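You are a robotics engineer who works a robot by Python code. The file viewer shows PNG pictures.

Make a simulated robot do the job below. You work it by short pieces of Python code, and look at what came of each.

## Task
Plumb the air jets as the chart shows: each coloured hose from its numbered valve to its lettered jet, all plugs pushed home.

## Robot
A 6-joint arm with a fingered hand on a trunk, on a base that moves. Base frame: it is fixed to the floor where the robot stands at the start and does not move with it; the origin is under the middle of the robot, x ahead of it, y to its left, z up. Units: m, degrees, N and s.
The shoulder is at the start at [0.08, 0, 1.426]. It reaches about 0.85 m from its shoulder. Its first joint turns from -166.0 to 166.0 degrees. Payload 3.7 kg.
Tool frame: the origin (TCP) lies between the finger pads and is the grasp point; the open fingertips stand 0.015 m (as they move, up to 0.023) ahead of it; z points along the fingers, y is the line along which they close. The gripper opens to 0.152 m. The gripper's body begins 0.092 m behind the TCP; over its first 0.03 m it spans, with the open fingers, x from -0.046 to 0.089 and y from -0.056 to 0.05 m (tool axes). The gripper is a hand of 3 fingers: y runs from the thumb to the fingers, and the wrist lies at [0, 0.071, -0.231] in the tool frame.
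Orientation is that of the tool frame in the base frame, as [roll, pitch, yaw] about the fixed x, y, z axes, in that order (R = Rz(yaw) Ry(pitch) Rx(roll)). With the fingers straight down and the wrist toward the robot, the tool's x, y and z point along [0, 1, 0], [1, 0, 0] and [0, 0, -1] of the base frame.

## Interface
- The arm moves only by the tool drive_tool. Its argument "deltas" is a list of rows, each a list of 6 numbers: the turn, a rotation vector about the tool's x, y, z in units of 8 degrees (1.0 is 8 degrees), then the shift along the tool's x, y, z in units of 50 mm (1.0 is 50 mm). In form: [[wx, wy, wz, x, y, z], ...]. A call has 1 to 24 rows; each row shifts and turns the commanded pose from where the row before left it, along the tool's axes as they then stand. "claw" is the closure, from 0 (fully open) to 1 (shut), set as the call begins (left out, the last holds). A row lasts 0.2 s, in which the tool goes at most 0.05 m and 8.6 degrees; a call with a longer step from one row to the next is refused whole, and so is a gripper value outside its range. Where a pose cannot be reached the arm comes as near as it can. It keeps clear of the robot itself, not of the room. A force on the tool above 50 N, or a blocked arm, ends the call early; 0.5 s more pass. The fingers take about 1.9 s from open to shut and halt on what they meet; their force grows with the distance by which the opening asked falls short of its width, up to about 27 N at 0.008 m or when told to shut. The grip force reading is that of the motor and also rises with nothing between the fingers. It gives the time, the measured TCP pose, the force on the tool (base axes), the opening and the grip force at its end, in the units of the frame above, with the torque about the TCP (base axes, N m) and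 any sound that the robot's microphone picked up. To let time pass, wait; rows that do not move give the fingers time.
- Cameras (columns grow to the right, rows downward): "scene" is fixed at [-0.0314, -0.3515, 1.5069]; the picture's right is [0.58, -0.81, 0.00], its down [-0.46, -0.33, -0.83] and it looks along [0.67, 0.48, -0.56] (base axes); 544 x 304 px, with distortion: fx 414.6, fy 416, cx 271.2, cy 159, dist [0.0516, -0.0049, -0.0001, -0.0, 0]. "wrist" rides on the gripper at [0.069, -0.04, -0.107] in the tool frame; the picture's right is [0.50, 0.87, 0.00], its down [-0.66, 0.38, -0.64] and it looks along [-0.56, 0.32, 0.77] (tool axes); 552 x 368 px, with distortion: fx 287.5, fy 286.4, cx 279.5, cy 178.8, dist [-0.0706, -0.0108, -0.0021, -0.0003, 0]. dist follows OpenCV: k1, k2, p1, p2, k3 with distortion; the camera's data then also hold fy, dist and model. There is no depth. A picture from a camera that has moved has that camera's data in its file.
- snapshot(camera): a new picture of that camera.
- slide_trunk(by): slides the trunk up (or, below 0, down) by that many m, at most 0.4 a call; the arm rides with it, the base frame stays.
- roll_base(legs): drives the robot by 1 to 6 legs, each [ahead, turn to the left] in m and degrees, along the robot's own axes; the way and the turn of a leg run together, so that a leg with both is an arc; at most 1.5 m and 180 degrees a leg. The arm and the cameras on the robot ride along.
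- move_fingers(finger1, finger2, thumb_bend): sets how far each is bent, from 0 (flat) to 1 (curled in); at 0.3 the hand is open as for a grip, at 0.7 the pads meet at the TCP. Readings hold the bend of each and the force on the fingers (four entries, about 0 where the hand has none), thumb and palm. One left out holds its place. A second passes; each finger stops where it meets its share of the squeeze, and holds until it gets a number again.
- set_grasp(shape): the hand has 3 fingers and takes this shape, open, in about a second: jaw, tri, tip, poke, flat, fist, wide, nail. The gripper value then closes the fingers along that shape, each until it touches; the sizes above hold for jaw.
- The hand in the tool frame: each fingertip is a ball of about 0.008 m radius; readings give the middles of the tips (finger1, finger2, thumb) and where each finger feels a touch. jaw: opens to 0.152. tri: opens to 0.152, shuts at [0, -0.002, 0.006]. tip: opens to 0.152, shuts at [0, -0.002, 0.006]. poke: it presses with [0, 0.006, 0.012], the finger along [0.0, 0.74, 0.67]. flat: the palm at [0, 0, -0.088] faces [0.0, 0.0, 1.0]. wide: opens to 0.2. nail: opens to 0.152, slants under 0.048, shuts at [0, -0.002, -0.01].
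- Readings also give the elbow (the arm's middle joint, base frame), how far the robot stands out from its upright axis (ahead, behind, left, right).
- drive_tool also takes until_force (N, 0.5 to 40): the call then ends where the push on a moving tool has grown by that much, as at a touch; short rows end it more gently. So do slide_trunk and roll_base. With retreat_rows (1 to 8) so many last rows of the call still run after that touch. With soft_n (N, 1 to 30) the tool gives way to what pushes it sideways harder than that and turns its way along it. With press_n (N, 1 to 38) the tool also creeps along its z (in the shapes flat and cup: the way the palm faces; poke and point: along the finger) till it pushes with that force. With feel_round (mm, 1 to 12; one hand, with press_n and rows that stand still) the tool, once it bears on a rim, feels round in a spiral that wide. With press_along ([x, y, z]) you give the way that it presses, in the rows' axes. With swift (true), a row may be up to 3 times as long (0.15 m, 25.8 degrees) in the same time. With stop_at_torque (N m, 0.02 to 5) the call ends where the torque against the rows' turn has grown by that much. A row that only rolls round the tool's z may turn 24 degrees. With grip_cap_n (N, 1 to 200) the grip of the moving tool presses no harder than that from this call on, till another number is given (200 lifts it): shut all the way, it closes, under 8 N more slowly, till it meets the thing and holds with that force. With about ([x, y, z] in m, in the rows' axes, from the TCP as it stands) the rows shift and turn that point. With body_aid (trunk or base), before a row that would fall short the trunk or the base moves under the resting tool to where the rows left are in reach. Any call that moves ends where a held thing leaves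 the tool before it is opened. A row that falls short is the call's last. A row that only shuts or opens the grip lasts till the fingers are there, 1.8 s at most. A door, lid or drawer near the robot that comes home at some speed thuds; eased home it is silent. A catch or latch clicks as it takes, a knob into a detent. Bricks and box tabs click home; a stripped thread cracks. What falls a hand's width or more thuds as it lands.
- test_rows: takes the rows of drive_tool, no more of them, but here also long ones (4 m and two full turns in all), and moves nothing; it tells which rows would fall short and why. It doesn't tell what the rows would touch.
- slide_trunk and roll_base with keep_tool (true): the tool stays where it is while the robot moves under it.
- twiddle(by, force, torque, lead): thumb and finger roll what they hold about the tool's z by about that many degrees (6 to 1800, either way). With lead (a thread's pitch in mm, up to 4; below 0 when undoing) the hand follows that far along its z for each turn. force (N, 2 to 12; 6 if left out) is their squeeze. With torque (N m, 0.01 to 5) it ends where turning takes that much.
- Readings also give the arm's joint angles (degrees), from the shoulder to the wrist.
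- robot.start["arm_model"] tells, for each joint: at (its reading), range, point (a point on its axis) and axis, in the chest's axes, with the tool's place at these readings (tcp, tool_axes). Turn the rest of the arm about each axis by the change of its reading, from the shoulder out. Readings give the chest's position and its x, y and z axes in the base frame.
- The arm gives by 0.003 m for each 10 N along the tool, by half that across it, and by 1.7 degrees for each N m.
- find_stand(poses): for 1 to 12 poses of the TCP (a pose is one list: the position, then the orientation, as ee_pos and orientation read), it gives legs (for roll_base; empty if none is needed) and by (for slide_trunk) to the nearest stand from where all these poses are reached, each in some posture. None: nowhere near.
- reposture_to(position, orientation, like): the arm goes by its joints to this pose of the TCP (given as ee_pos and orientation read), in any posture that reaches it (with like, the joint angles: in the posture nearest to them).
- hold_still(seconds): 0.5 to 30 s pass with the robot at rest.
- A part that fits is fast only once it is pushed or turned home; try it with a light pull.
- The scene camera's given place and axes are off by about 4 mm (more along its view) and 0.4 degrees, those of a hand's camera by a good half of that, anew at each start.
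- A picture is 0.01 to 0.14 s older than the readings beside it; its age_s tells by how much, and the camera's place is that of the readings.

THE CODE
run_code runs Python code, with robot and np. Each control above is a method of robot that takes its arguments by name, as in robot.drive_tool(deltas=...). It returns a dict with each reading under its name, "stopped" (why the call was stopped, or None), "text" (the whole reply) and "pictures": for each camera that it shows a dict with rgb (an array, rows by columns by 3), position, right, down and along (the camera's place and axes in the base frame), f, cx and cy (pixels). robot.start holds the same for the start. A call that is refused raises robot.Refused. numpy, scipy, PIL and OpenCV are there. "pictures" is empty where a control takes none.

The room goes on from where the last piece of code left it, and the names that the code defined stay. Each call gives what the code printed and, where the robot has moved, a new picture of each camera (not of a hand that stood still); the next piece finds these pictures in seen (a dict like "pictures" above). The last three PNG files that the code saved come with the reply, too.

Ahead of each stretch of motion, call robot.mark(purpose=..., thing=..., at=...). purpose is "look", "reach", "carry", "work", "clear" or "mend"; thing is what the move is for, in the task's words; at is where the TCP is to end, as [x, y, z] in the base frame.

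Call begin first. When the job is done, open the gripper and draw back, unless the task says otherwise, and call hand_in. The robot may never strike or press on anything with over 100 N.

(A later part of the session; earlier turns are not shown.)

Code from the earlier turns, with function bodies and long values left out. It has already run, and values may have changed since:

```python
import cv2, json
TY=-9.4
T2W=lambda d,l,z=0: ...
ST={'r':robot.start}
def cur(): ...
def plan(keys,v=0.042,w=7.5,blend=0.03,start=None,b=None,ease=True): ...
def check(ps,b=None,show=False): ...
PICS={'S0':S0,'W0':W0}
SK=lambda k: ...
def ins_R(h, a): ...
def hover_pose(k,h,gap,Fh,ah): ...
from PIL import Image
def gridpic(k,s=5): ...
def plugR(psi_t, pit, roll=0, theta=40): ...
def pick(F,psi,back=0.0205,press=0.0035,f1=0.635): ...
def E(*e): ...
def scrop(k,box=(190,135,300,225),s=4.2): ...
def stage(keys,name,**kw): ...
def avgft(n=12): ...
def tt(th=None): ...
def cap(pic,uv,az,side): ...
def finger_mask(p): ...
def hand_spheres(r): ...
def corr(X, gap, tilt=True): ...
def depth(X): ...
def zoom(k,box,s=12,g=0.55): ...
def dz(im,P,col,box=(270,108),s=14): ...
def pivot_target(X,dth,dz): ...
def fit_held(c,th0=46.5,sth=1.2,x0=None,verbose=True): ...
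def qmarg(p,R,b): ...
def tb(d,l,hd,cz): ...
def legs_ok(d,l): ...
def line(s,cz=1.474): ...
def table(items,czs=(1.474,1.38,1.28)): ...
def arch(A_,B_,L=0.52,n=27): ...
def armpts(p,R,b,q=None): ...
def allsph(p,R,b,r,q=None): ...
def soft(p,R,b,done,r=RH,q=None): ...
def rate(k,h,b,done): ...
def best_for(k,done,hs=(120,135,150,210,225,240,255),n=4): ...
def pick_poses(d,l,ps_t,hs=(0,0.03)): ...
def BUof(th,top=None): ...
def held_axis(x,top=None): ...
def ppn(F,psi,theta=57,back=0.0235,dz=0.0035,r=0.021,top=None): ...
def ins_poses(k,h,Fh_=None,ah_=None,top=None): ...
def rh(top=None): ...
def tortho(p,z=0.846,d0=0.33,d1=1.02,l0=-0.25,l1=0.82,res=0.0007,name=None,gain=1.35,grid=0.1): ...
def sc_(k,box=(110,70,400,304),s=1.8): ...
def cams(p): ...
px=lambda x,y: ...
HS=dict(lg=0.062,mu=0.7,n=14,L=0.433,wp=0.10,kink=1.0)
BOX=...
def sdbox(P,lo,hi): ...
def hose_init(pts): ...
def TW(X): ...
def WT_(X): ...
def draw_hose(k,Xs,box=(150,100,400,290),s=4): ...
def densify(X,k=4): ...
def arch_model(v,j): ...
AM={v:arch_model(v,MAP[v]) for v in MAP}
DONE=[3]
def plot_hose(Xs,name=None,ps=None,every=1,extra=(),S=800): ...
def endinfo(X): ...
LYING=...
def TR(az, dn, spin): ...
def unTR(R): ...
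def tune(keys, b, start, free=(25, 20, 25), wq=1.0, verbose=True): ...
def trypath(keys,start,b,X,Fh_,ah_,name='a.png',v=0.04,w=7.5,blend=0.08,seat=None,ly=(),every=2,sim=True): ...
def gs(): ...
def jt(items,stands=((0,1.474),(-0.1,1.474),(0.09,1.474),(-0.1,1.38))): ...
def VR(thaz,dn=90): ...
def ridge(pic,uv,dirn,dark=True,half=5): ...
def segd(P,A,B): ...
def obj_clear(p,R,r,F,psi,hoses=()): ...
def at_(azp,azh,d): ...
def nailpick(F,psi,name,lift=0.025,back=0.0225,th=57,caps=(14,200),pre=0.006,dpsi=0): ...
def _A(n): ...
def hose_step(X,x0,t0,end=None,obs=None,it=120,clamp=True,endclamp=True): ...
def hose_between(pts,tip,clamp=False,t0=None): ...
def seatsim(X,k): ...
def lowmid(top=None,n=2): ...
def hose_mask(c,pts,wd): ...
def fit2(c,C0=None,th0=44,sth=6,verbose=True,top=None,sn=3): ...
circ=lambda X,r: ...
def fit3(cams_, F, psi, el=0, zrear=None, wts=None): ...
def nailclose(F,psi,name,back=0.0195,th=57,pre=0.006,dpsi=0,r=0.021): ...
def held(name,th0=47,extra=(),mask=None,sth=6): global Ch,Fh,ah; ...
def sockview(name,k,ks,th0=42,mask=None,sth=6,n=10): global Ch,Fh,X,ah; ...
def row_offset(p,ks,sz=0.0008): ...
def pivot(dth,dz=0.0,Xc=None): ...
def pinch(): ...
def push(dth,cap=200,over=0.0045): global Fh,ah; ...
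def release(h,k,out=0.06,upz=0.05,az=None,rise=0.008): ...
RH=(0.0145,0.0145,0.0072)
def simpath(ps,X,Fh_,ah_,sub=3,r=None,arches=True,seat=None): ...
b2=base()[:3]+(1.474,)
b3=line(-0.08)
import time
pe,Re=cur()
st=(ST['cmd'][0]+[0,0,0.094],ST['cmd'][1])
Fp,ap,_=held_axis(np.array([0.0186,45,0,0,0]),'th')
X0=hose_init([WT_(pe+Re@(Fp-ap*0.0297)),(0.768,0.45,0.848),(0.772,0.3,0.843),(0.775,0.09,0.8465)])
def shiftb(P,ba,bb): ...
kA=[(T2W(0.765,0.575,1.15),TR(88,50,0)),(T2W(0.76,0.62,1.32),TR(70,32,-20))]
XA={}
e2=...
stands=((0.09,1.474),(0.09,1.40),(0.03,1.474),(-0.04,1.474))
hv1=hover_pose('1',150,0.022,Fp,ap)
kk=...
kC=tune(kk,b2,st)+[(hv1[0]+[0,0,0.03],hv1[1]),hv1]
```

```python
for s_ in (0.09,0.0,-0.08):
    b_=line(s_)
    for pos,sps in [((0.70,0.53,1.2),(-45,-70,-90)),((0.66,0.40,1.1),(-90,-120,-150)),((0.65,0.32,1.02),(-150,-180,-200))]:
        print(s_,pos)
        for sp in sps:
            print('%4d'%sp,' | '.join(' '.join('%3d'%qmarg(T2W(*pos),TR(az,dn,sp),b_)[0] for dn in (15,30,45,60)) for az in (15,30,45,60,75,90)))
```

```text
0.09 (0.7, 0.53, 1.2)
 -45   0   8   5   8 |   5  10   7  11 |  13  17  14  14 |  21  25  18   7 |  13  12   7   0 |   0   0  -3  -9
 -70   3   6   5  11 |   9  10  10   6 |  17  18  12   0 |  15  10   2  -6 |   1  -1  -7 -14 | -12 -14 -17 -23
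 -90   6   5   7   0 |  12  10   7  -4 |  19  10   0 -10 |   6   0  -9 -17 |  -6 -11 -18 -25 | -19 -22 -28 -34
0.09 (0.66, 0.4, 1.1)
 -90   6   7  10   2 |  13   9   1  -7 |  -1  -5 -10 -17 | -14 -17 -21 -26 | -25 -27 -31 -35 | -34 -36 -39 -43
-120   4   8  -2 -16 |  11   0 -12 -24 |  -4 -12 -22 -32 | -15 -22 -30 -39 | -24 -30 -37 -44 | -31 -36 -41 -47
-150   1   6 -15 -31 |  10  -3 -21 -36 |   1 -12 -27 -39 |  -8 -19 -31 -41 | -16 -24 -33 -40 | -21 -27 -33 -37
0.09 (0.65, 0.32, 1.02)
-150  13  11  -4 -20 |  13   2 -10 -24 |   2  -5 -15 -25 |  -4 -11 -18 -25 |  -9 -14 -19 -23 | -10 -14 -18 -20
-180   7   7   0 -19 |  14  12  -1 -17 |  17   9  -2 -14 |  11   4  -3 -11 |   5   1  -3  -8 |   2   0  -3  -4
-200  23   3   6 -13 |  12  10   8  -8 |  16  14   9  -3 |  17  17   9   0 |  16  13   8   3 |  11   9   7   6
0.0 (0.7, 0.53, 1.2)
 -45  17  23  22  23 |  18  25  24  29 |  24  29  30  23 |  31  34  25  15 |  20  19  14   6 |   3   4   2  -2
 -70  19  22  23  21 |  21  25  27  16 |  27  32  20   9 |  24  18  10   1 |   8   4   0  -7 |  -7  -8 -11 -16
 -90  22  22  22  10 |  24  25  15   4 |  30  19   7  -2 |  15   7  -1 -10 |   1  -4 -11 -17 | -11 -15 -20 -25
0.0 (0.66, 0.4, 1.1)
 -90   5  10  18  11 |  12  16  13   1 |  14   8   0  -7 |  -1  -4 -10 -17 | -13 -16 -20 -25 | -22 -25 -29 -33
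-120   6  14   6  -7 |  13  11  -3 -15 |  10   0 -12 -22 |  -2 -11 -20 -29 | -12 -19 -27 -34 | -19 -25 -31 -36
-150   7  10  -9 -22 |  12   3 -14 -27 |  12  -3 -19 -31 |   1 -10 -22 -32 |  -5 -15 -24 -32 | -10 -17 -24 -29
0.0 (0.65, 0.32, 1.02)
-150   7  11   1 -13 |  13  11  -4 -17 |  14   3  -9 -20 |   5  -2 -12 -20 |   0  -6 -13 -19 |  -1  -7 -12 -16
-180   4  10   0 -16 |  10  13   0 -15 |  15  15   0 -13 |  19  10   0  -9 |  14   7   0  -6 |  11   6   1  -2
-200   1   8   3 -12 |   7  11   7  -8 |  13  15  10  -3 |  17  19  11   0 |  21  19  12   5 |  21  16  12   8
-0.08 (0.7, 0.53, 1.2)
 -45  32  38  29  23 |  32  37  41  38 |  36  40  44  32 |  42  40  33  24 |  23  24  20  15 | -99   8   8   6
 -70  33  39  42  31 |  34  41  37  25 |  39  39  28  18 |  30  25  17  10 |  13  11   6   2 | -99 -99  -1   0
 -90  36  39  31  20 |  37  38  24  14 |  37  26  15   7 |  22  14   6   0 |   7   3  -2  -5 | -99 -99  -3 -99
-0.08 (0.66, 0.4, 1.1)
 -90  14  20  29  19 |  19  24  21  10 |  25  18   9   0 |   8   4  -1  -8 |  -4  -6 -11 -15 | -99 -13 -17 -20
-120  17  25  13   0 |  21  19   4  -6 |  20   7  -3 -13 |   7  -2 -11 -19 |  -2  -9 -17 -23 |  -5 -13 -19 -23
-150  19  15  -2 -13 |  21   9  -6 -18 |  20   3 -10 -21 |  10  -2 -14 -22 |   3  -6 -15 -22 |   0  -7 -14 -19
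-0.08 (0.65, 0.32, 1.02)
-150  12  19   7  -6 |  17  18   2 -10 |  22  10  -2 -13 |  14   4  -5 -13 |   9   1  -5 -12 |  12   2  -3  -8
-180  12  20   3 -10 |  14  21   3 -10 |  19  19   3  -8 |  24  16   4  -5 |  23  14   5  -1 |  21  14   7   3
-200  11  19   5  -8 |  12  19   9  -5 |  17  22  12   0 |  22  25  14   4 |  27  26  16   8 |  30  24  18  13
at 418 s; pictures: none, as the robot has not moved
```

```python
import io,contextlib
def quiet(f,*a,**k):
    with contextlib.redirect_stdout(io.StringIO()): return f(*a,**k)
def tailof(X):
    d=X[-1]-X[-2]; F=X[-2]+d*0.74; return '(%.3f %.3f az %4.0f el %3.0f)'%(F[0],F[1],np.degrees(np.arctan2(d[1],d[0])),np.degrees(np.arcsin(d[2]/0.04)))
HS['stiff']=True; XS0=simpath([(pe,Re),((pe+st[0])/2,Re),st],X0,Fp,ap)[-1]
res={}
for h in (95,120):
    hv1=hover_pose('1',h,0.022,Fp,ap)
    for da in (0.72,0.80):
        for la in (0.66,0.72):
            kk=[((0.76,0.59,1.15),88,50,0),((da-0.02,la+0.03,1.33),72,32,-18),((da+0.02,la+0.02,1.32),25,30,-55),((da+0.04,la-0.08,1.25),-25,28,-80),((da/2+0.39,0.45,1.13),-55,30,-105),((0.72,0.29,1.01),h-175,40,-150)]
            kC=quiet(tune,kk,b2,st)+[(hv1[0]+[0,0,0.03],hv1[1]),hv1]
            ps=plan(kC,v=0.04,w=7.5,blend=0.08,start=st,b=b2); Xs=simpath(ps,XS0,Fp,ap); res[h,da,la]=(kC,ps,Xs)
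            print(h,da,la,check(ps,b2),min(int(qmarg(p_,R_,b2)[0]) for p_,R_ in ps),tailof(Xs[-1]),tailof(seatsim(Xs[-1],'1')))
_=plot_hose(res[95,0.8,0.72][2],'a.png',every=2,extra=[LYING[k] for k in ('green','teal','white','purple','orange')])
```

```text
95 0.72 0.66 rows 36 margin 16 maxstep 10 minJ6 69 end [ 41.  13.  81.  -5. -94.  89.] 15 (0.486 0.577 az  114 el   4) (0.398 0.542 az  135 el   1)
95 0.72 0.72 rows 38 margin 16 maxstep 10 minJ6 63 end [ 41.  13.  81.  -5. -94.  89.] 15 (0.566 0.603 az   91 el   3) (0.473 0.602 az  122 el   1)
95 0.8 0.66 rows 37 margin 16 maxstep 10 minJ6 63 end [ 41.  13.  81.  -5. -94.  89.] 15 (0.608 0.617 az   86 el   3) (0.516 0.625 az  115 el   2)
95 0.8 0.72 rows 39 margin 16 maxstep 10 minJ6 56 end [ 41.  13.  81.  -5. -94.  89.] 15 (0.622 0.619 az   83 el   4) (0.534 0.632 az  112 el   2)
120 0.72 0.66 rows 38 margin 16 maxstep 10 minJ6 69 end [ 43.   5.  92.  -4. -94.  62.] 15 (0.506 0.570 az   99 el   4) (0.417 0.558 az  131 el   2)
120 0.72 0.72 rows 40 margin 16 maxstep 10 minJ6 63 end [ 43.   5.  92.  -4. -94.  62.] 15 (0.502 0.568 az   99 el   4) (0.414 0.556 az  131 el   2)
120 0.8 0.66 rows 38 margin 16 maxstep 10 minJ6 63 end [ 43.   5.  92.  -4. -94.  62.] 15 (0.511 0.572 az   97 el   4) (0.422 0.562 az  130 el   2)
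120 0.8 0.72 rows 40 margin 16 maxstep 10 minJ6 56 end [ 43.   5.  92.  -4. -94.  62.] 15 (0.522 0.576 az   95 el   4) (0.431 0.569 az  128 el   2)
at 418 s; pictures: a.png
```

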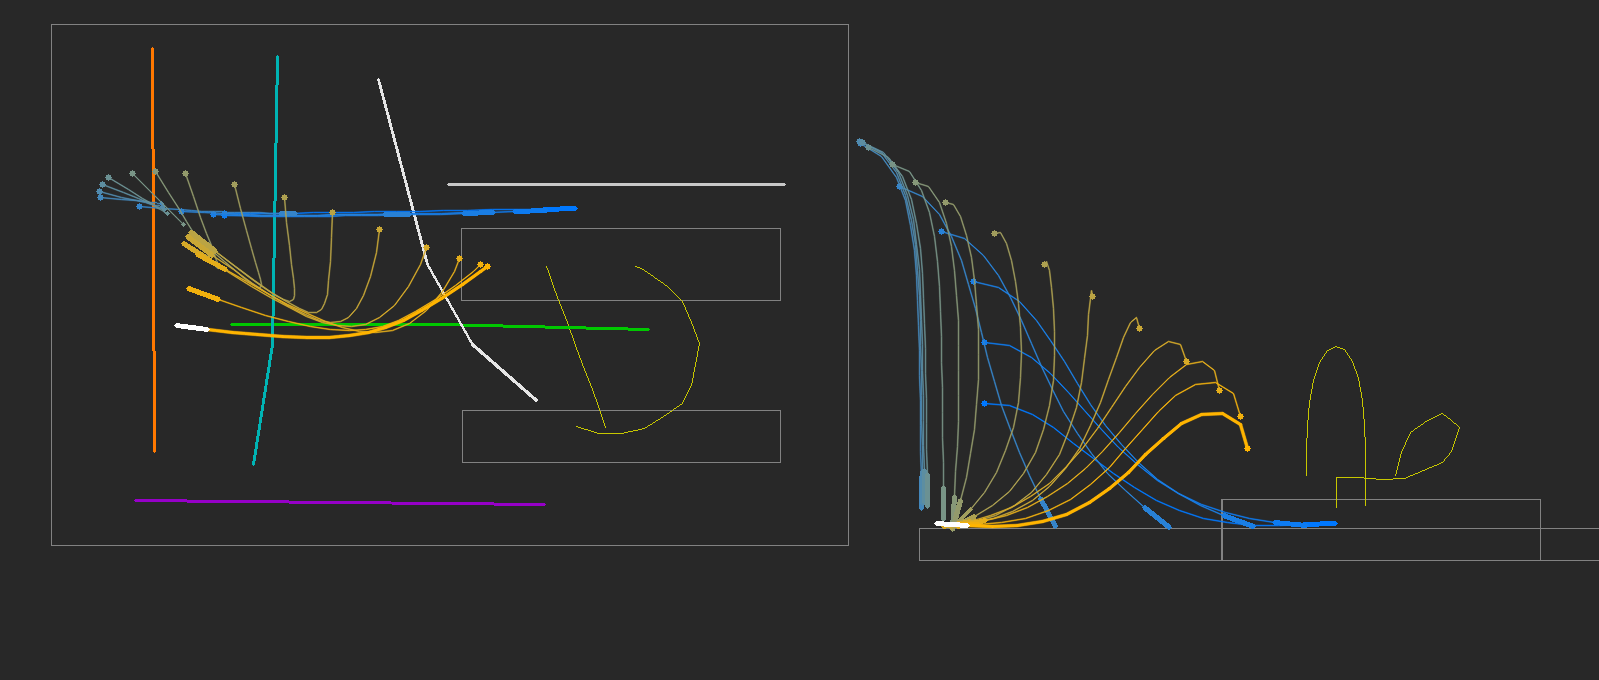

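```python
def view3(items,name='a.png',c=None,half=0.22,S=1100,b=None,r=None):
    rows=[]
    for (p_,R_),X_ in items:
        N_,C_,Rr_=hand_spheres(r or RH); C_=WT_(p_+C_@R_.T); c_=np.array(c) if c is not None else WT_(p_)+[0,0,0.05]
        n=int(2*half*S); row=[]
        for ax,sg in (((1,0),(-1,-1)),((1,2),(-1,-1)),((0,2),(1,-1))):
            im=np.full((n,n,3),40,np.uint8); f=lambda P:((np.atleast_2d(P)-c_)[:,ax]*sg*S+n/2).astype(np.int32)
            for lo,hi in BOX[:3]:
                q=f(np.array([(lo[0],lo[1],max(lo[2],0.8)),hi])); cv2.rectangle(im,tuple(map(int,q[0])),tuple(map(int,q[1])),(130,130,130),1)
            for nm_,P,rr in zip(N_,f(C_),Rr_): cv2.circle(im,tuple(map(int,P)),int(rr*S),{'f1':(255,90,90),'f2':(90,255,90),'th':(110,110,255)}.get(nm_,(110,110,110)),1,cv2.LINE_AA)
            for v in DONE: cv2.polylines(im,[f(AM[v])],False,(200,200,0),2)
            if X_ is not None: cv2.polylines(im,[f(X_)],False,(255,255,255),3,cv2.LINE_AA)
            im[:,0]=255; im[0]=255; row.append(im)
        rows.append(np.hstack(row))
    Image.fromarray(np.vstack(rows)).save(name)
kC,ps,Xs=res[95,0.8,0.72]; kC2,ps2,Xs2=res[120,0.8,0.72]
view3([(ps[-8],Xs[-8]),(ps[-1],Xs[-1]),(ps2[-1],Xs2[-1])])
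```

```text
at 418 s; pictures: a.png
```

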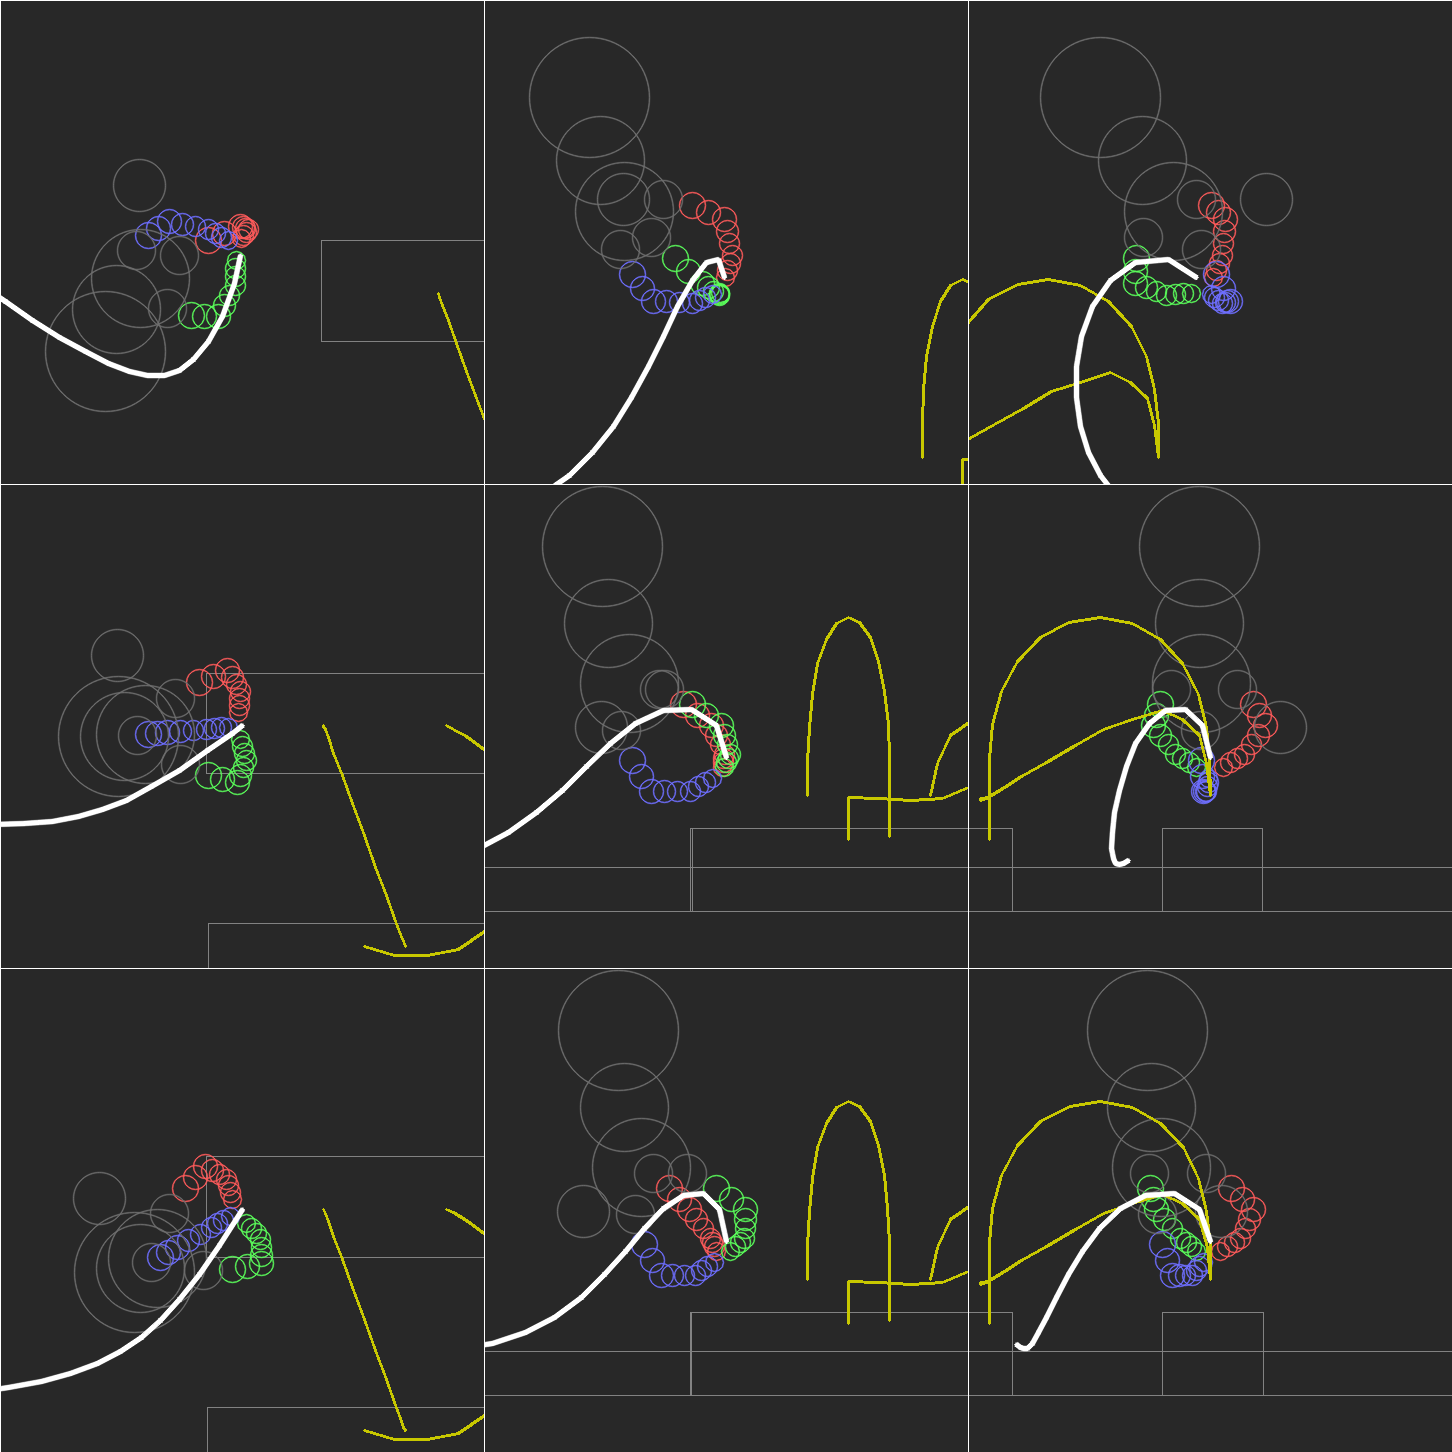

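```python
stands=((0.09,1.474),(0.09,1.40),(0.09,1.33),(0.14,1.40))
for top in ('th','f1'):
    ST['top']=top
    jt([('%s %d'%(top,a),pick_poses(0.6965+0.376*np.cos(np.radians(a)),0.241+0.376*np.sin(np.radians(a)),a)) for a in (55,65,75,85,95)],stands)
ST['top']='th'
hv1=hover_pose('1',208,0.022,Fp,ap)
kk=[((0.77,0.59,1.15),88,50,0),((0.82,0.69,1.32),72,32,-18),((0.82,0.68,1.31),55,30,-50),((0.76,0.57,1.22),42,25,-90),((0.68,0.42,1.09),33,22,-130),((0.65,0.32,1.0),30,32,-175)]
kC=tune(kk,b2,st)+[(hv1[0]+[0,0,0.02],hv1[1]),hv1]
for stf in (True,False):
    HS['stiff']=stf
    Xs=simpath([(pe,Re),((pe+st[0])/2,Re),st],X0,Fp,ap)
    psC,Xs=trypath(kC,st,b2,Xs[-1],Fp,ap,name='a.png' if stf else 'b.png',ly=('green','teal','white','purple','orange'))
    endinfo(seatsim(Xs[-1],'1'))
    if stf: view3([(psC[i],Xs[i]) for i in (-12,-7,-1)],'c.png')
```

```text
th 55         -99                                  | -99                                  |  31   38   35   54   68  -49  104    |  20   42   30   48   78  -50   88    
th 65         -99                                  | -99   36   34   40   80  -53   83    |  44   36   30   64   67  -58  106    |  36   40   24   59   75  -58   92    
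th 75         -99                                  |  29   34   26   54   76  -62   88    |  42   34   24   73   68  -67  106    |  35   38   18   68   73  -67   93    
th 85         -99   32   29   30   84  -66   64    |  38   32   20   65   74  -71   90    |  37   32   19   82   69  -76  106    |  30   36   12   77   73  -76   93    
th 95          14   31   20   48   78  -75   71    |  33   31   14   74   73  -80   91    |  30   31   14   90   71  -85  106    |  25   36    6   84   73  -85   92    
f1 55         -99                                  | -99                                  | -99                                  | -99                                  
f1 65         -99                                  | -99                                  | -99                                  | -99                                  
f1 75         -99                                  | -99                                  |   1   28   46   45   28 -114   -1    |   5   31   37   48   25 -110   -7    
f1 85         -99                                  |   6   25   39   44   24 -109  -11    | -10   25   37   63   27 -125   -3    |  -4   27   28   65   24 -119  -10    
f1 95         -99   21   36   33   19  -99  -23    |  -5   21   29   62   22 -120  -15    | -18   21   29   77   27 -133   -7    | -11   24   20   78   22 -126  -15    
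(0.77, 0.59, 1.15) [88. 50.  0.] 30
(0.82, 0.69, 1.32) [ 72.  32. -18.] 47
(0.82, 0.68, 1.31) [ 55.  30. -50.] 41
(0.76, 0.57, 1.22) [ 42.  25. -90.] 21
(0.68, 0.42, 1.09) [  34.   16. -128.] 13
(0.65, 0.32, 1.0) [  39.   26. -173.] 16
rows 35 margin 8 maxstep 14 minJ6 69 end [ 72.   2.  95.   4. -94. -53.]
marg [36, 35, 33, 31, 30, 30, 33, 36, 39, 42, 46, 45, 43, 41, 40, 35, 31, 27, 23, 20, 17, 15, 13, 13, 12, 10, 8, 8, 8, 9, 12, 15, 15, 15, 18, 19]
soft [-100, -100, -100, -100, -100, -100, -100, -100, -100, -100, -100, -100, -100, -100, -100, -100, -100, -100, -100, -100, -100, -100, -100, -100, -100, -100, -100, -100, -100, -94, -81, -67, -50, -31, -9, -8]
{'valves': (23, 'th')}
loose plug F [1.034 0.37  0.792] az 19 el -48
loose plug F [1.054 0.369 0.769] az 19 el -50
rows 35 margin 8 maxstep 14 minJ6 69 end [ 72.   2.  95.   4. -94. -53.]
marg [36, 35, 33, 31, 30, 30, 33, 36, 39, 42, 46, 45, 43, 41, 40, 35, 31, 27, 23, 20, 17, 15, 13, 13, 12, 10, 8, 8, 8, 9, 12, 15, 15, 15, 18, 19]
soft [-100, -100, -100, -100, -100, -100, -100, -100, -100, -100, -100, -100, -100, -100, -100, -100, -100, -100, -100, -100, -100, -100, -100, -100, -100, -100, -100, -100, -100, -94, -81, -67, -50, -31, -9, -8]
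{'valves': (23, 'th')}
loose plug F [0.813 0.641 0.846] az 4 el 2
loose plug F [0.814 0.626 0.846] az 14 el 5
at 418 s; pictures: a.png, c.png, b.png
```

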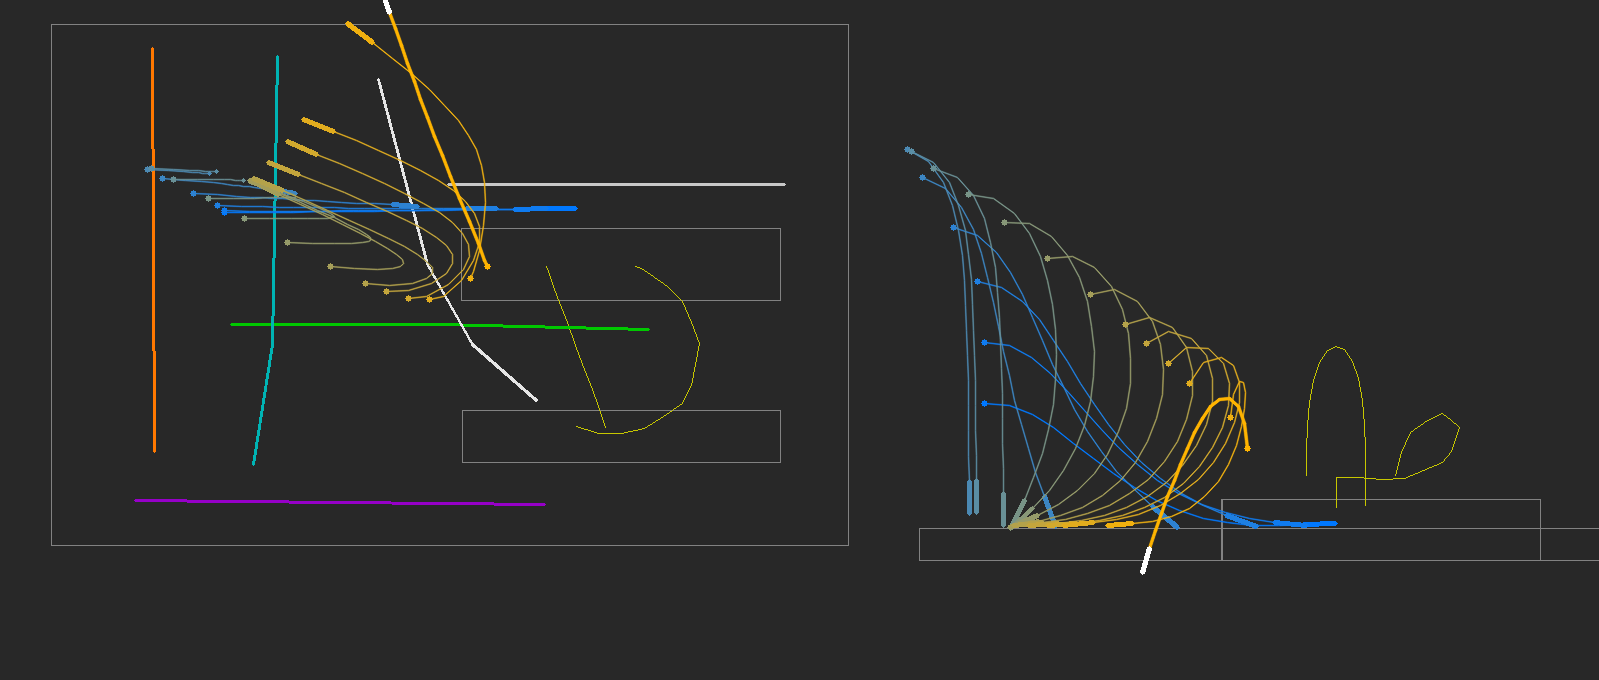

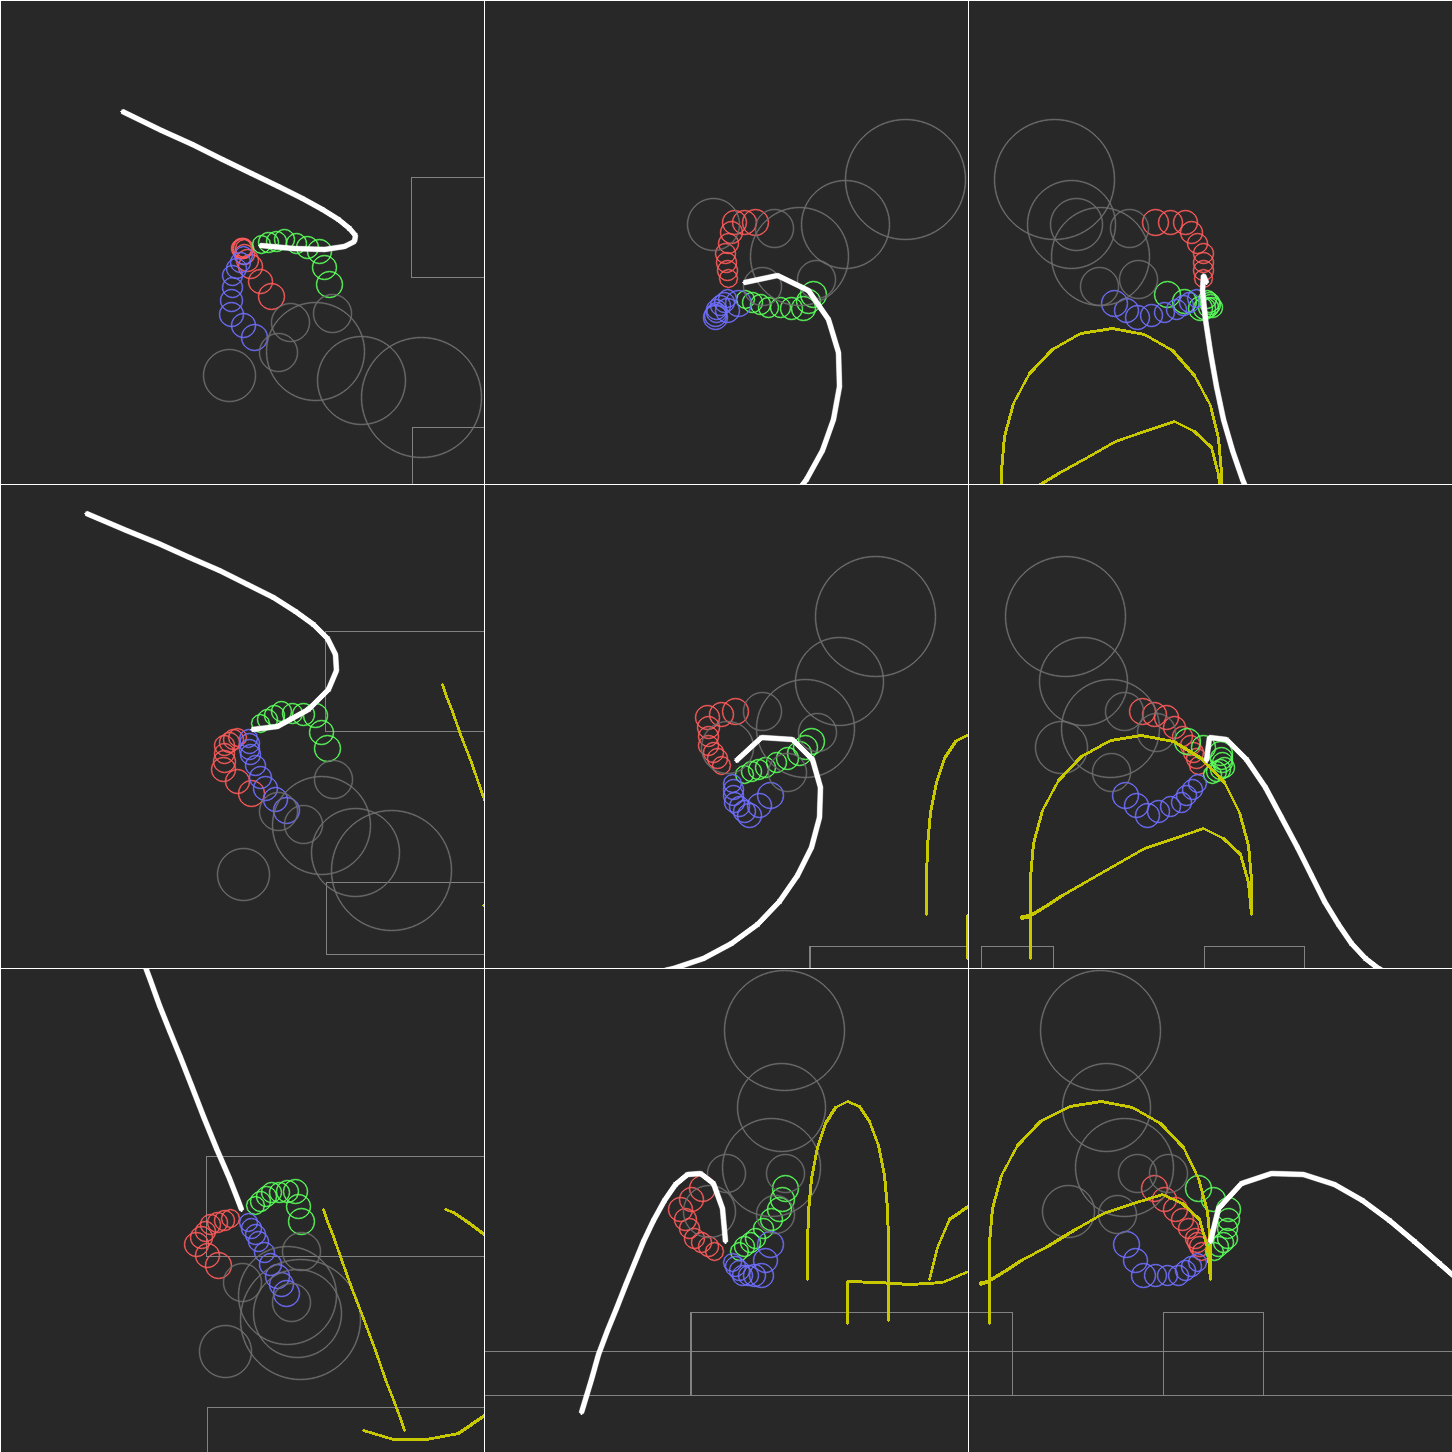

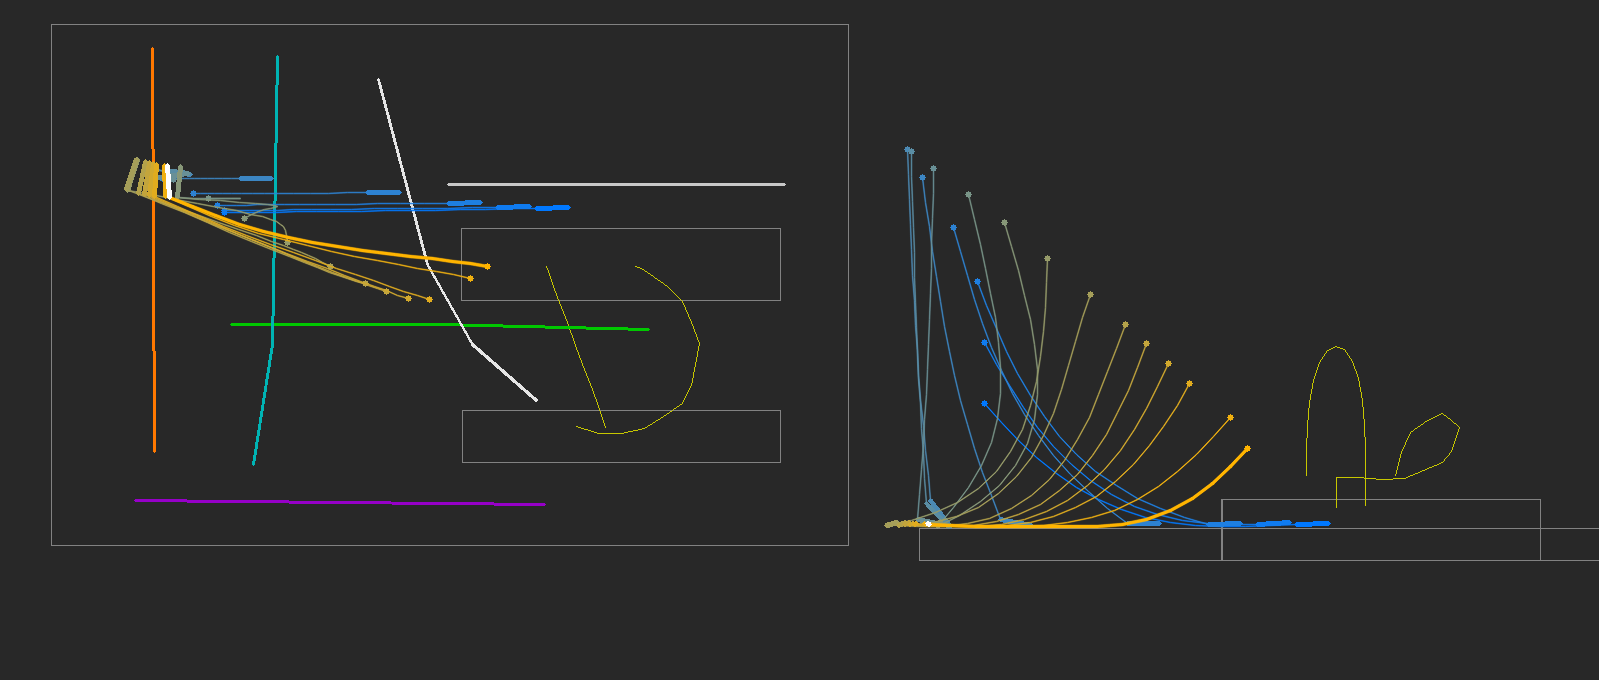

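```python
for z_ in (1.14,1.19):
    for pos in [(0.80,0.62),(0.83,0.66),(0.85,0.70)]:
        print(z_,pos)
        for sp in (-120,-150,-180,-210):
            print('%4d'%sp,' | '.join(' '.join('%3d'%qmarg(T2W(*pos,z_),TR(az,dn,sp),b2)[0] for dn in (35,45,55,65)) for az in (-30,0,30,60,90)))
```

```text
1.14 (0.8, 0.62)
-120  36  30  25  21 |  32  22  15  10 |  18   9   2  -2 |   1  -4  -9 -12 |  -6  -9 -11  -9
-150  18  13   9   7 |  13   5   0  -3 |   5  -3  -9 -13 |  -2  -9 -14 -17 |  -4  -8 -10 -10
-180   4   0  -2  -4 |   1  -6 -11 -13 |   0  -8 -14 -17 |   1  -6 -11 -14 |   4   0  -3  -5
-210  -3  -7  -9  -9 |  -3 -10 -15 -17 |   5  -3 -10 -14 |  13   4  -1  -4 |  18  12   8   6
1.14 (0.83, 0.66)
-120  43  38  33  30 |  38  29  23  19 |  24  16  10   6 |   8   3   0   2 | -99 -99 -99 -99
-150  27  23  20  18 |  20  13   8   6 |  12   4   0  -1 |   4  -1  -4   1 |  10  10 -99 -99
-180  16  13  12 -99 |   8   2   0   1 |   7   0  -5  -3 |   8   1  -2   0 |  13  10   8  10
-210 -99 -99 -99 -99 |   4  -1  -3 -99 |  10   2  -2  -2 |  18  11   6   4 |  26  20  17  16
1.14 (0.85, 0.7)
-120  42  42  40  34 |  44  36  31  29 |  30  22  18  19 |  15  12 -99 -99 | -99 -99 -99 -99
-150  28  25  17 -99 |  27  21  18 -99 |  18  11   9 -99 |  12   8 -99 -99 | -99 -99 -99 -99
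-180 -99 -99 -99 -99 |  16  12  12 -99 |  13   7   6 -99 |  15  10  11 -99 |  19 -99 -99 -99
-210 -99 -99 -99 -99 |  13  12 -99 -99 |  16   9   8 -99 |  24  17  15 -99 |  34  29  28 -99
1.19 (0.8, 0.62)
-120  28  22  17  14 |  23  14   8   4 |  11   3  -3  -7 |  -3 -10 -15 -18 | -13 -17 -19 -18
-150  10   5   2   0 |   4  -2  -7 -10 |  -2 -10 -16 -19 |  -9 -16 -21 -24 | -11 -15 -18 -18
-180  -2  -7  -9 -10 |  -6 -13 -18 -20 |  -7 -16 -21 -24 |  -6 -14 -19 -21 |  -3  -8 -10 -11
-210 -11 -15 -17 -17 | -10 -16 -21 -23 |  -3 -11 -17 -20 |   4  -3  -8 -11 |  10   5   1   0
1.19 (0.83, 0.66)
-120  35  30  26  23 |  29  21  16  12 |  17   9   4   1 |   2  -2  -6  -5 | -99 -99 -99 -99
-150  19  15  12  12 |  12   5   1   0 |   4  -2  -7  -8 |  -2  -8 -11  -7 |   0   0 -99 -99
-180   8   5   4   8 |   0  -4  -7  -6 |   0  -8 -12 -11 |   0  -6  -9  -7 |   5   2   1   4
-210   8 -99 -99 -99 |  -2  -8 -10  -4 |   2  -4  -8  -9 |  10   3   0  -1 |  18  13  10   9
1.19 (0.85, 0.7)
-120  44  39  35  34 |  36  28  24  22 |  23  16  12  12 |   9   5   6 -99 | -99 -99 -99 -99
-150  30  27  25 -99 |  19  13  11  16 |  11   4   2 -99 |   5   1   4 -99 | -99 -99 -99 -99
-180 -99 -99 -99 -99 |   9   5   7 -99 |   5   0   0 -99 |   7   2   2 -99 |  16  17 -99 -99
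-210 -99 -99 -99 -99 |   5   3 -99 -99 |   8   2   1 -99 |  16  10   7  13 |  25  22  20  14
at 418 s; pictures: none, as the robot has not moved
```

```python
stands=((0.09,1.474),(0.09,1.381),(0.09,1.33),(0.09,1.28))
ST['top']='th'
jt([('pull %.2f'%d,pick_poses(d,0.885,a)) for d,a in ((0.76,90),(0.73,90),(0.70,90),(0.70,75),(0.73,75))],stands)
for top in ('th','f1','f2'):
    ST['top']=top
    jt([('%s lead'%top,pick_poses(0.765,0.39,-85))]+[('%s v1 %d'%(top,h),ins_poses('1',h)) for h in (165,180,195,208)],stands)
ST['top']='th'
print({k:v for k,v in ST['r'].items() if k not in('text','pictures')})
```

```text
pull 0.76     -99                                  | -99                                  | -99                                  | -99                                  
pull 0.73     -99                                  | -99                                  | -99                                  | -99    4   55   25   76  -48   92    
pull 0.70     -99                                  | -99                                  | -99    2   54   16   86  -44   78    |  22    2   45   45   67  -49  106    
pull 0.70     -99                                  | -99                                  |  23   -2   38   48   61  -30  114    |  41   -2   37   61   46  -37  131    
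pull 0.73     -99                                  | -99                                  | -99    0   46   33   75  -29   98    |  30    0   42   51   54  -36  123    
th lead       -99                                  | -99                                  |   2   15   40   44  -69 -113  -76    |  -2   15   39   58  -74 -117  -89    
th v1 165       9   57   -5   99   -0  -88    4    | -11   57   -3  117   -0 -108    4    | -22   57    1  125   -0 -120    4    | -32   57    6  132   -1 -132    3    
th v1 180       9   63   -4   98    2  -88  -18    | -11   63   -2  117    2 -108  -17    | -21   63    1  125    2 -120  -16    | -32   63    6  131    3 -132  -16    
th v1 195      11   69   -1   95    4  -89  -38    |  -9   69    0  114    4 -109  -37    | -19   69    4  122    5 -120  -36    | -30   69    9  128    5 -132  -34    
th v1 208      13   72    2   92    5  -90  -55    |  -6   72    3  110    5 -110  -53    | -17   72    7  118    6 -121  -51    | -27   72   11  124    7 -132  -50    
f1 lead        -3   22   22   57  -24  -52  169    |  10   22   20   81  -20  -72  160    |  14   22   22   90  -19  -82  156    |  17   22   24   97  -19  -91  153    
f1 v1 165       6   39  -12   88  -78  -55  -45    |   5   39  -14  111  -66  -62  -67    |   6   39  -14  122  -61  -67  -78    |   8   39  -11  131  -57  -73  -89    
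f1 v1 180       6   52  -15   91  -79  -28  -52    |   5   52  -18  114  -50  -37  -86    |   6   52  -18  125  -41  -45  -98    |   8   52  -15  134  -35  -54 -108    
f1 v1 195       8   68  -14   91   24   -4 -164    |  11   68  -18  114    4  -24 -143    |  11   68  -17  124    3  -35 -142    |   8   68  -14  134    2  -47 -141    
f1 v1 208      -1   79  -11   88   77  -25  137    |  -8   79  -14  111   46  -35  173    |  -3   79  -13  121   37  -43 -175    |   5   79  -10  130   31  -53 -167    
f2 lead       -99                                  | -99   26   52   22   -0 -109   55    | -12   26   46   46   -0 -127   55    | -23   26   46   57   -0 -138   55    
f2 v1 165      13   73  -13   90   79  -46   47    |  13   73  -16  113   63  -53   72    |  13   73  -16  123   56  -59   83    |   9   73  -13  133   51  -66   94    
f2 v1 180      17   83   -7   85   76  -70   41    |  17   83  -10  108   70  -76   62    |  17   83   -9  118   68  -80   72    |  15   83   -7  127   67  -85   83    
f2 v1 195      18   88    1   76   73  -89   35    |  17   88   -2  100   73  -95   55    |  11   88   -1  110   74  -98   66    |   6   88    1  119   76 -101   77    
f2 v1 208      11   89    9   65   68 -101   29    |   5   89    5   91   74 -108   50    |   1   89    6  101   78 -111   61    |  -3   89    8  110   82 -113   73    
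{'stopped': None, 'time_s': 417.3, 'ee_pos': [0.8469, 0.4594, 0.8757], 'orientation': [-146.9, 0.0, -8.5], 'force': [0.6, -0.5, -0.1], 'wrist_torque': [0.05, 0.01, 0.03], 'grip_width': 0.0121, 'finger_force': 22.4, 'shape': 'nail', 'bend': [0.72, 0.72, 0.94], 'finger forces': [19.9, 21.1, 0.1, 0.0, 10.1, 0.1], 'fingertips': [[0.0129, 0.0073, -0.0095], [-0.0129, 0.0085, -0.0095], [-0.0002, -0.0078, -0.0136]], 'touch': [[0.0059, 0.009, -0.0044], [-0.0057, 0.0094, -0.0039], [-0.0001, -0.0035, -0.0064]], 'joint angles': [35.5, 30.8, 0.0, 50.1, 74.6, -78.4, 83.9], 'elbow': [0.5658, 0.2723, 1.1069], "joints allow a turn about the tool's z of": [60.0, -30.0], 'trunk travel left (down, up)': [-0.742, 0.098], 'robot x, y, heading': [0.2957, 0.2173, 36.4], 'stands out': [0.637, 0.268, 0.304, 0.321], 'chest position': [0.2988, 0.2205, 1.3809], 'chest axes': [[0.804, 0.5946, 0.0], [-0.5946, 0.804, 0.0001], [0.0, -0.0001, 1.0]]}
at 418 s; pictures: none, as the robot has not moved
```

```python
print(BOX)
HS['stiff']=True
s_=WT_(SK('C'))
Xh=hose_init([s_+[0,0,0.03],s_+[-0.02,0,0.075],s_+[-0.09,0,0.07],s_+[-0.16,0,0.0],s_+[-0.17,0,-0.25]])
for i in range(8): Xh=hose_step(Xh,s_+[0,0,0.0297],np.array([0,0,1.]),it=300)
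print(np.round(Xh,3)); endinfo(Xh)
Xg=Xh.copy()
for i in range(8): Xg=hose_step(Xg,s_+[0,0,0.0297],np.array([0,0,1.]),it=300,clamp=False)
endinfo(Xg); print(np.round(Xg[:,[0,2]],3).tolist())
def air_poses(F,h,top=None,th=57,back=0.021):
    Fh_,ah_,_=held_axis(np.array([back,th,0,0,0]),top or ST['top']); R_=ins_R(h+TY,ah_); p_=F-R_@Fh_
    return [(p_-R_[:,2]*0.04,R_),(p_,R_)]
ST['top']='th'
stands=((-0.2,1.474),(-0.2,1.35),(-0.2,1.22),(-0.28,1.42),(-0.28,1.22))
jt([('C %d'%h,ins_poses('C',h)) for h in (100,120,135,150)],stands)
jt([('air %d'%h,air_poses(T2W(0.32,0.14,0.68),h)) for h in (100,120,135,150,180,210)],stands)
jt([('v1 %d'%h,ins_poses('1',h)) for h in (100,120,135,150)],((-0.2,1.35),(-0.15,1.35),(-0.1,1.40),(-0.05,1.45)))
```

```text
[((0.348, -0.21, 0.7), (1.0, 0.785, 0.8395)), ((0.452, -0.126, 0.8), (0.517, 0.272, 0.8755)), ((0.654, -0.126, 0.8), (0.745, 0.273, 0.8755)), ((0.0, -1.2, 0.7), (1.0, -0.27, 0.8395))]
[[0.497 0.167 0.905]
 [0.482 0.167 0.933]
 [0.451 0.167 0.94 ]
 [0.421 0.167 0.93 ]
 [0.396 0.167 0.911]
 [0.376 0.167 0.887]
 [0.36  0.167 0.86 ]
 [0.347 0.167 0.831]
 [0.339 0.167 0.801]
 [0.333 0.167 0.77 ]
 [0.329 0.167 0.739]
 [0.325 0.167 0.707]
 [0.323 0.167 0.676]
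 [0.321 0.167 0.645]
 [0.319 0.167 0.613]
 [0.316 0.167 0.573]]
loose plug F [0.317 0.167 0.584] az 180 el -87
loose plug F [0.298 0.167 0.533] az 180 el -87
[[0.497, 0.905], [0.467, 0.894], [0.438, 0.882], [0.409, 0.87], [0.382, 0.855], [0.357, 0.835], [0.339, 0.809], [0.327, 0.78], [0.319, 0.75], [0.313, 0.719], [0.309, 0.688], [0.306, 0.656], [0.303, 0.625], [0.301, 0.594], [0.3, 0.562], [0.297, 0.522]]
C 100          19   21   18   70   -6  -89  105    |  -7   21   19   95   -7 -116  102    | -30   21   30  109  -10 -140   98    |  16   18   32   58   -6  -92  108    | -19   18   40   88   -8 -130  103    
C 120          18   20   10   81   -6  -91   85    |  -8   20   13  105   -7 -117   82    | -33   20   25  119  -10 -143   77    |  13   17   24   72   -6  -96   88    | -24   17   34  100   -9 -134   83    
C 135          16   22    5   88   -6  -91   69    | -10   22    8  111   -7 -117   66    | -35   22   21  126  -10 -144   61    |  11   17   18   81   -6  -98   72    | -26   17   30  108   -9 -136   67    
C 150          12   24    0   93   -5  -90   51    | -14   24    4  117   -6 -117   49    | -39   24   18  132   -9 -146   44    |   7   19   13   89   -5  -98   56    | -30   19   27  115   -8 -138   50    
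air 100       -99                                  |  16    2   -2   70  -14  -78  129    |   2    2   -8  105  -15 -107  121    | -99                                  |   5    1    5   91  -14 -105  122    
air 120       -99                                  |   6   -5  -10   78  -17  -74  116    |  -1   -5  -16  112  -16 -102  108    | -99                                  |   6   -3   -3  100  -16 -102  106    
air 135       -99                                  |  -1   -8  -16   83  -18  -70  105    |  -8   -8  -23  117  -17  -97   97    |  23   -5    9   35  -23  -48  112    |   7   -5   -9  107  -17  -99   94    
air 150       -99                                  |  -7   -8  -22   87  -19  -64   92    | -15   -8  -30  121  -17  -89   84    |  13   -5   -0   47  -23  -47   97    |  -0   -5  -16  112  -17  -93   79    
air 180        -3   21   -7   30  -46  -10   69    | -23   21  -32   90  -10  -44   31    | -32   21  -41  125   -8  -68   26    |  -3    9  -11   59  -18  -35   50    | -18    9  -28  120  -10  -78   38    
air 210        11   82   -2   23   48  -21 -111    |  36   82  -27   89   19  -56  -76    |  18   82  -36  123   16  -81  -67    |   4   44  -12   60   15  -33  -39    |  -5   44  -29  120    8  -76  -29    
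v1 100        -99                                  | -99                                  |  23   27   45   38   -6  -84  100    |  25   30   35   47   -6  -82   97    
v1 120        -99                                  |  15   24   44   51   -6  -94   81    |  16   27   33   60   -6  -92   79    |  21   30   25   64   -6  -87   76    
v1 135        -99   23   49   41   -6  -88   68    |  10   25   37   65   -6  -99   64    |  13   28   27   71   -6  -95   62    |  18   32   19   74   -5  -89   59    
v1 150         13   25   41   57   -5  -94   50    |   7   27   31   74   -5 -102   47    |  10   31   22   79   -5  -97   45    |  14   34   15   80   -4  -90   41
at 418 s; pictures: none, as the robot has not moved
```

```python
stands=((-0.28,1.22),(-0.28,1.15),(-0.28,1.08),(-0.32,1.15))
jt([('air %d'%h,air_poses(T2W(0.317,0.15,0.584),h)) for h in (120,135,150,180,210,225)],stands)
b3=line(-0.28); print(b3)
kA=[(T2W(0.765,0.60,1.15),TR(88,50,0)),(T2W(0.73,0.71,1.345),TR(72,32,-18))]
XA={}
for stf in (True,False):
    HS['stiff']=stf
    Xs=simpath([(pe,Re),((pe+st[0])/2,Re),st],X0,Fp,ap)
    psA,Xs=trypath(kA,st,b2,Xs[-1],Fp,ap,name=None)
    e=psA[-1]; e2=shiftb(e,b2,b3)
    Xs=simpath([(e[0]+(e2[0]-e[0])*u,e[1]) for u in (0,.25,.5,.75,1,1,1)],Xs[-1],Fp,ap); XA[stf]=Xs[-1]; endinfo(Xs[-1])
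print(WT_(e2[0]))
hC=hover_pose('C',105,0.022,Fp,ap)
kC=tune([((0.39,0.38,1.33),25,30,-55),((0.37,0.29,1.22),-25,30,-85),((0.42,0.22,1.08),-55,35,-120),((0.48,0.18,0.99),-72,42,-160)],b3,e2)+[(hC[0]+[0,0,0.02],hC[1]),hC]
for stf in (True,False):
    HS['stiff']=stf
    psC,Xs=trypath(kC,e2,b3,XA[stf],Fp,ap,name='a.png' if stf else 'b.png',ly=('green','teal','white','purple','orange'))
    if stf: view3([(psC[i],Xs[i]) for i in (-8,-1)],'c.png')
print(list(PICS)[:25])
```

```text
air 120        20   -5    2   74  -16  -82  114    |  12   -5   -2   93  -16  -97  110    |  -3   -5   -1  108  -17 -112  105    |  13   -4    5   85  -16  -96  109    
air 135        12   -7   -5   81  -17  -79  102    |   9   -7   -8  100  -17  -94   97    |  -0   -7   -8  115  -18 -109   93    |  15   -6   -1   93  -17  -93   96    
air 150         3   -7  -12   87  -18  -74   88    |   1   -7  -15  105  -17  -89   83    |   1   -7  -15  121  -17 -103   79    |   8   -6   -8  100  -17  -89   82    
air 180       -13    5  -23   95  -13  -60   46    | -17    5  -26  113  -11  -74   43    | -17    5  -27  129  -11  -89   40    | -10    4  -20  109  -12  -77   43    
air 210        -6   39  -25   96    8  -56  -27    |  -7   39  -28  114    7  -70  -25    |  -8   39  -29  130    7  -85  -23    |  -9   30  -23  111    4  -72  -15    
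air 225         3   52  -21   94   15  -63  -57    |   1   52  -24  112   14  -77  -53    |   1   52  -25  128   13  -92  -50    |   0   42  -20  109   11  -77  -43    
(np.float64(0.0030730770126558165), np.float64(0.0008839424813129186), np.float64(36.414942321362176), 1.474)
rows 12 margin 32 maxstep 9 minJ6 68 end [ 22.  35. 111.  68. -68. 133.]
marg [36, 35, 33, 32, 31, 31, 32, 35, 37, 40, 38, 36, 35]
soft [-100, -100, -100, -100, -100, -100, -100, -100, -100, -100, -100, -100, -100]
{}
loose plug F [0.721 0.613 0.895] az -95 el -90
loose plug F [0.466 0.348 0.895] az -95 el -90
rows 12 margin 32 maxstep 9 minJ6 68 end [ 22.  35. 111.  68. -68. 133.]
marg [36, 35, 33, 32, 31, 31, 32, 35, 37, 40, 38, 36, 35]
soft [-100, -100, -100, -100, -100, -100, -100, -100, -100, -100, -100, -100, -100]
{}
loose plug F [0.728 0.689 0.871] az 98 el -90
loose plug F [0.472 0.424 0.871] az 43 el -90
[0.4741 0.445  1.345 ]
(0.39, 0.38, 1.33) [ -7.  27. -51.] 16
(0.37, 0.29, 1.22) [-29.  29. -85.] 16
(0.42, 0.22, 1.08) [ -55.   35. -120.] 26
(0.48, 0.18, 0.99) [ -72.   42. -160.] 23
rows 27 margin 8 maxstep 14 minJ6 68 end [ 18.  32.  51.  -5. -83. 104.]
marg [35, 31, 25, 19, 14, 10, 8, 8, 9, 12, 15, 15, 14, 14, 16, 18, 21, 26, 25, 25, 24, 23, 23, 22, 23, 24, 27, 31]
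soft [-100, -100, -100, -100, -100, -100, -100, -100, -100, -100, -100, -100, -100, -100, -100, -100, -100, -100, -100, -100, -100, -100, -86, -72, -67, -64, -44, -35]
{'jets': (22, 'th'), 'plugs': (34, 'f2')}
loose plug F [0.327 0.167 0.623] az 167 el -87
rows 27 margin 8 maxstep 14 minJ6 68 end [ 18.  32.  51.  -5. -83. 104.]
marg [35, 31, 25, 19, 14, 10, 8, 8, 9, 12, 15, 15, 14, 14, 16, 18, 21, 26, 25, 25, 24, 23, 23, 22, 23, 24, 27, 31]
soft [-100, -100, -100, -100, -100, -100, -100, -100, -100, -100, -100, -100, -100, -100, -100, -100, -100, -100, -100, -100, -100, -100, -86, -72, -67, -64, -44, -35]
{'jets': (22, 'th'), 'plugs': (34, 'f2')}
loose plug F [0.307 0.242 0.557] az 162 el -90
['S0', 'W0', 'W1', 'S1', 'W2', 'S2', 'W3', 'S3', 'W4', 'W5', 'S5', 'W6', 'S6', 'W7', 'S7', 'W8', 'S8', 'W9', 'W10', 'W11', 'S11', 'W12', 'W13', 'S13', 'S14']
at 418 s; pictures: a.png, c.png, b.png
```

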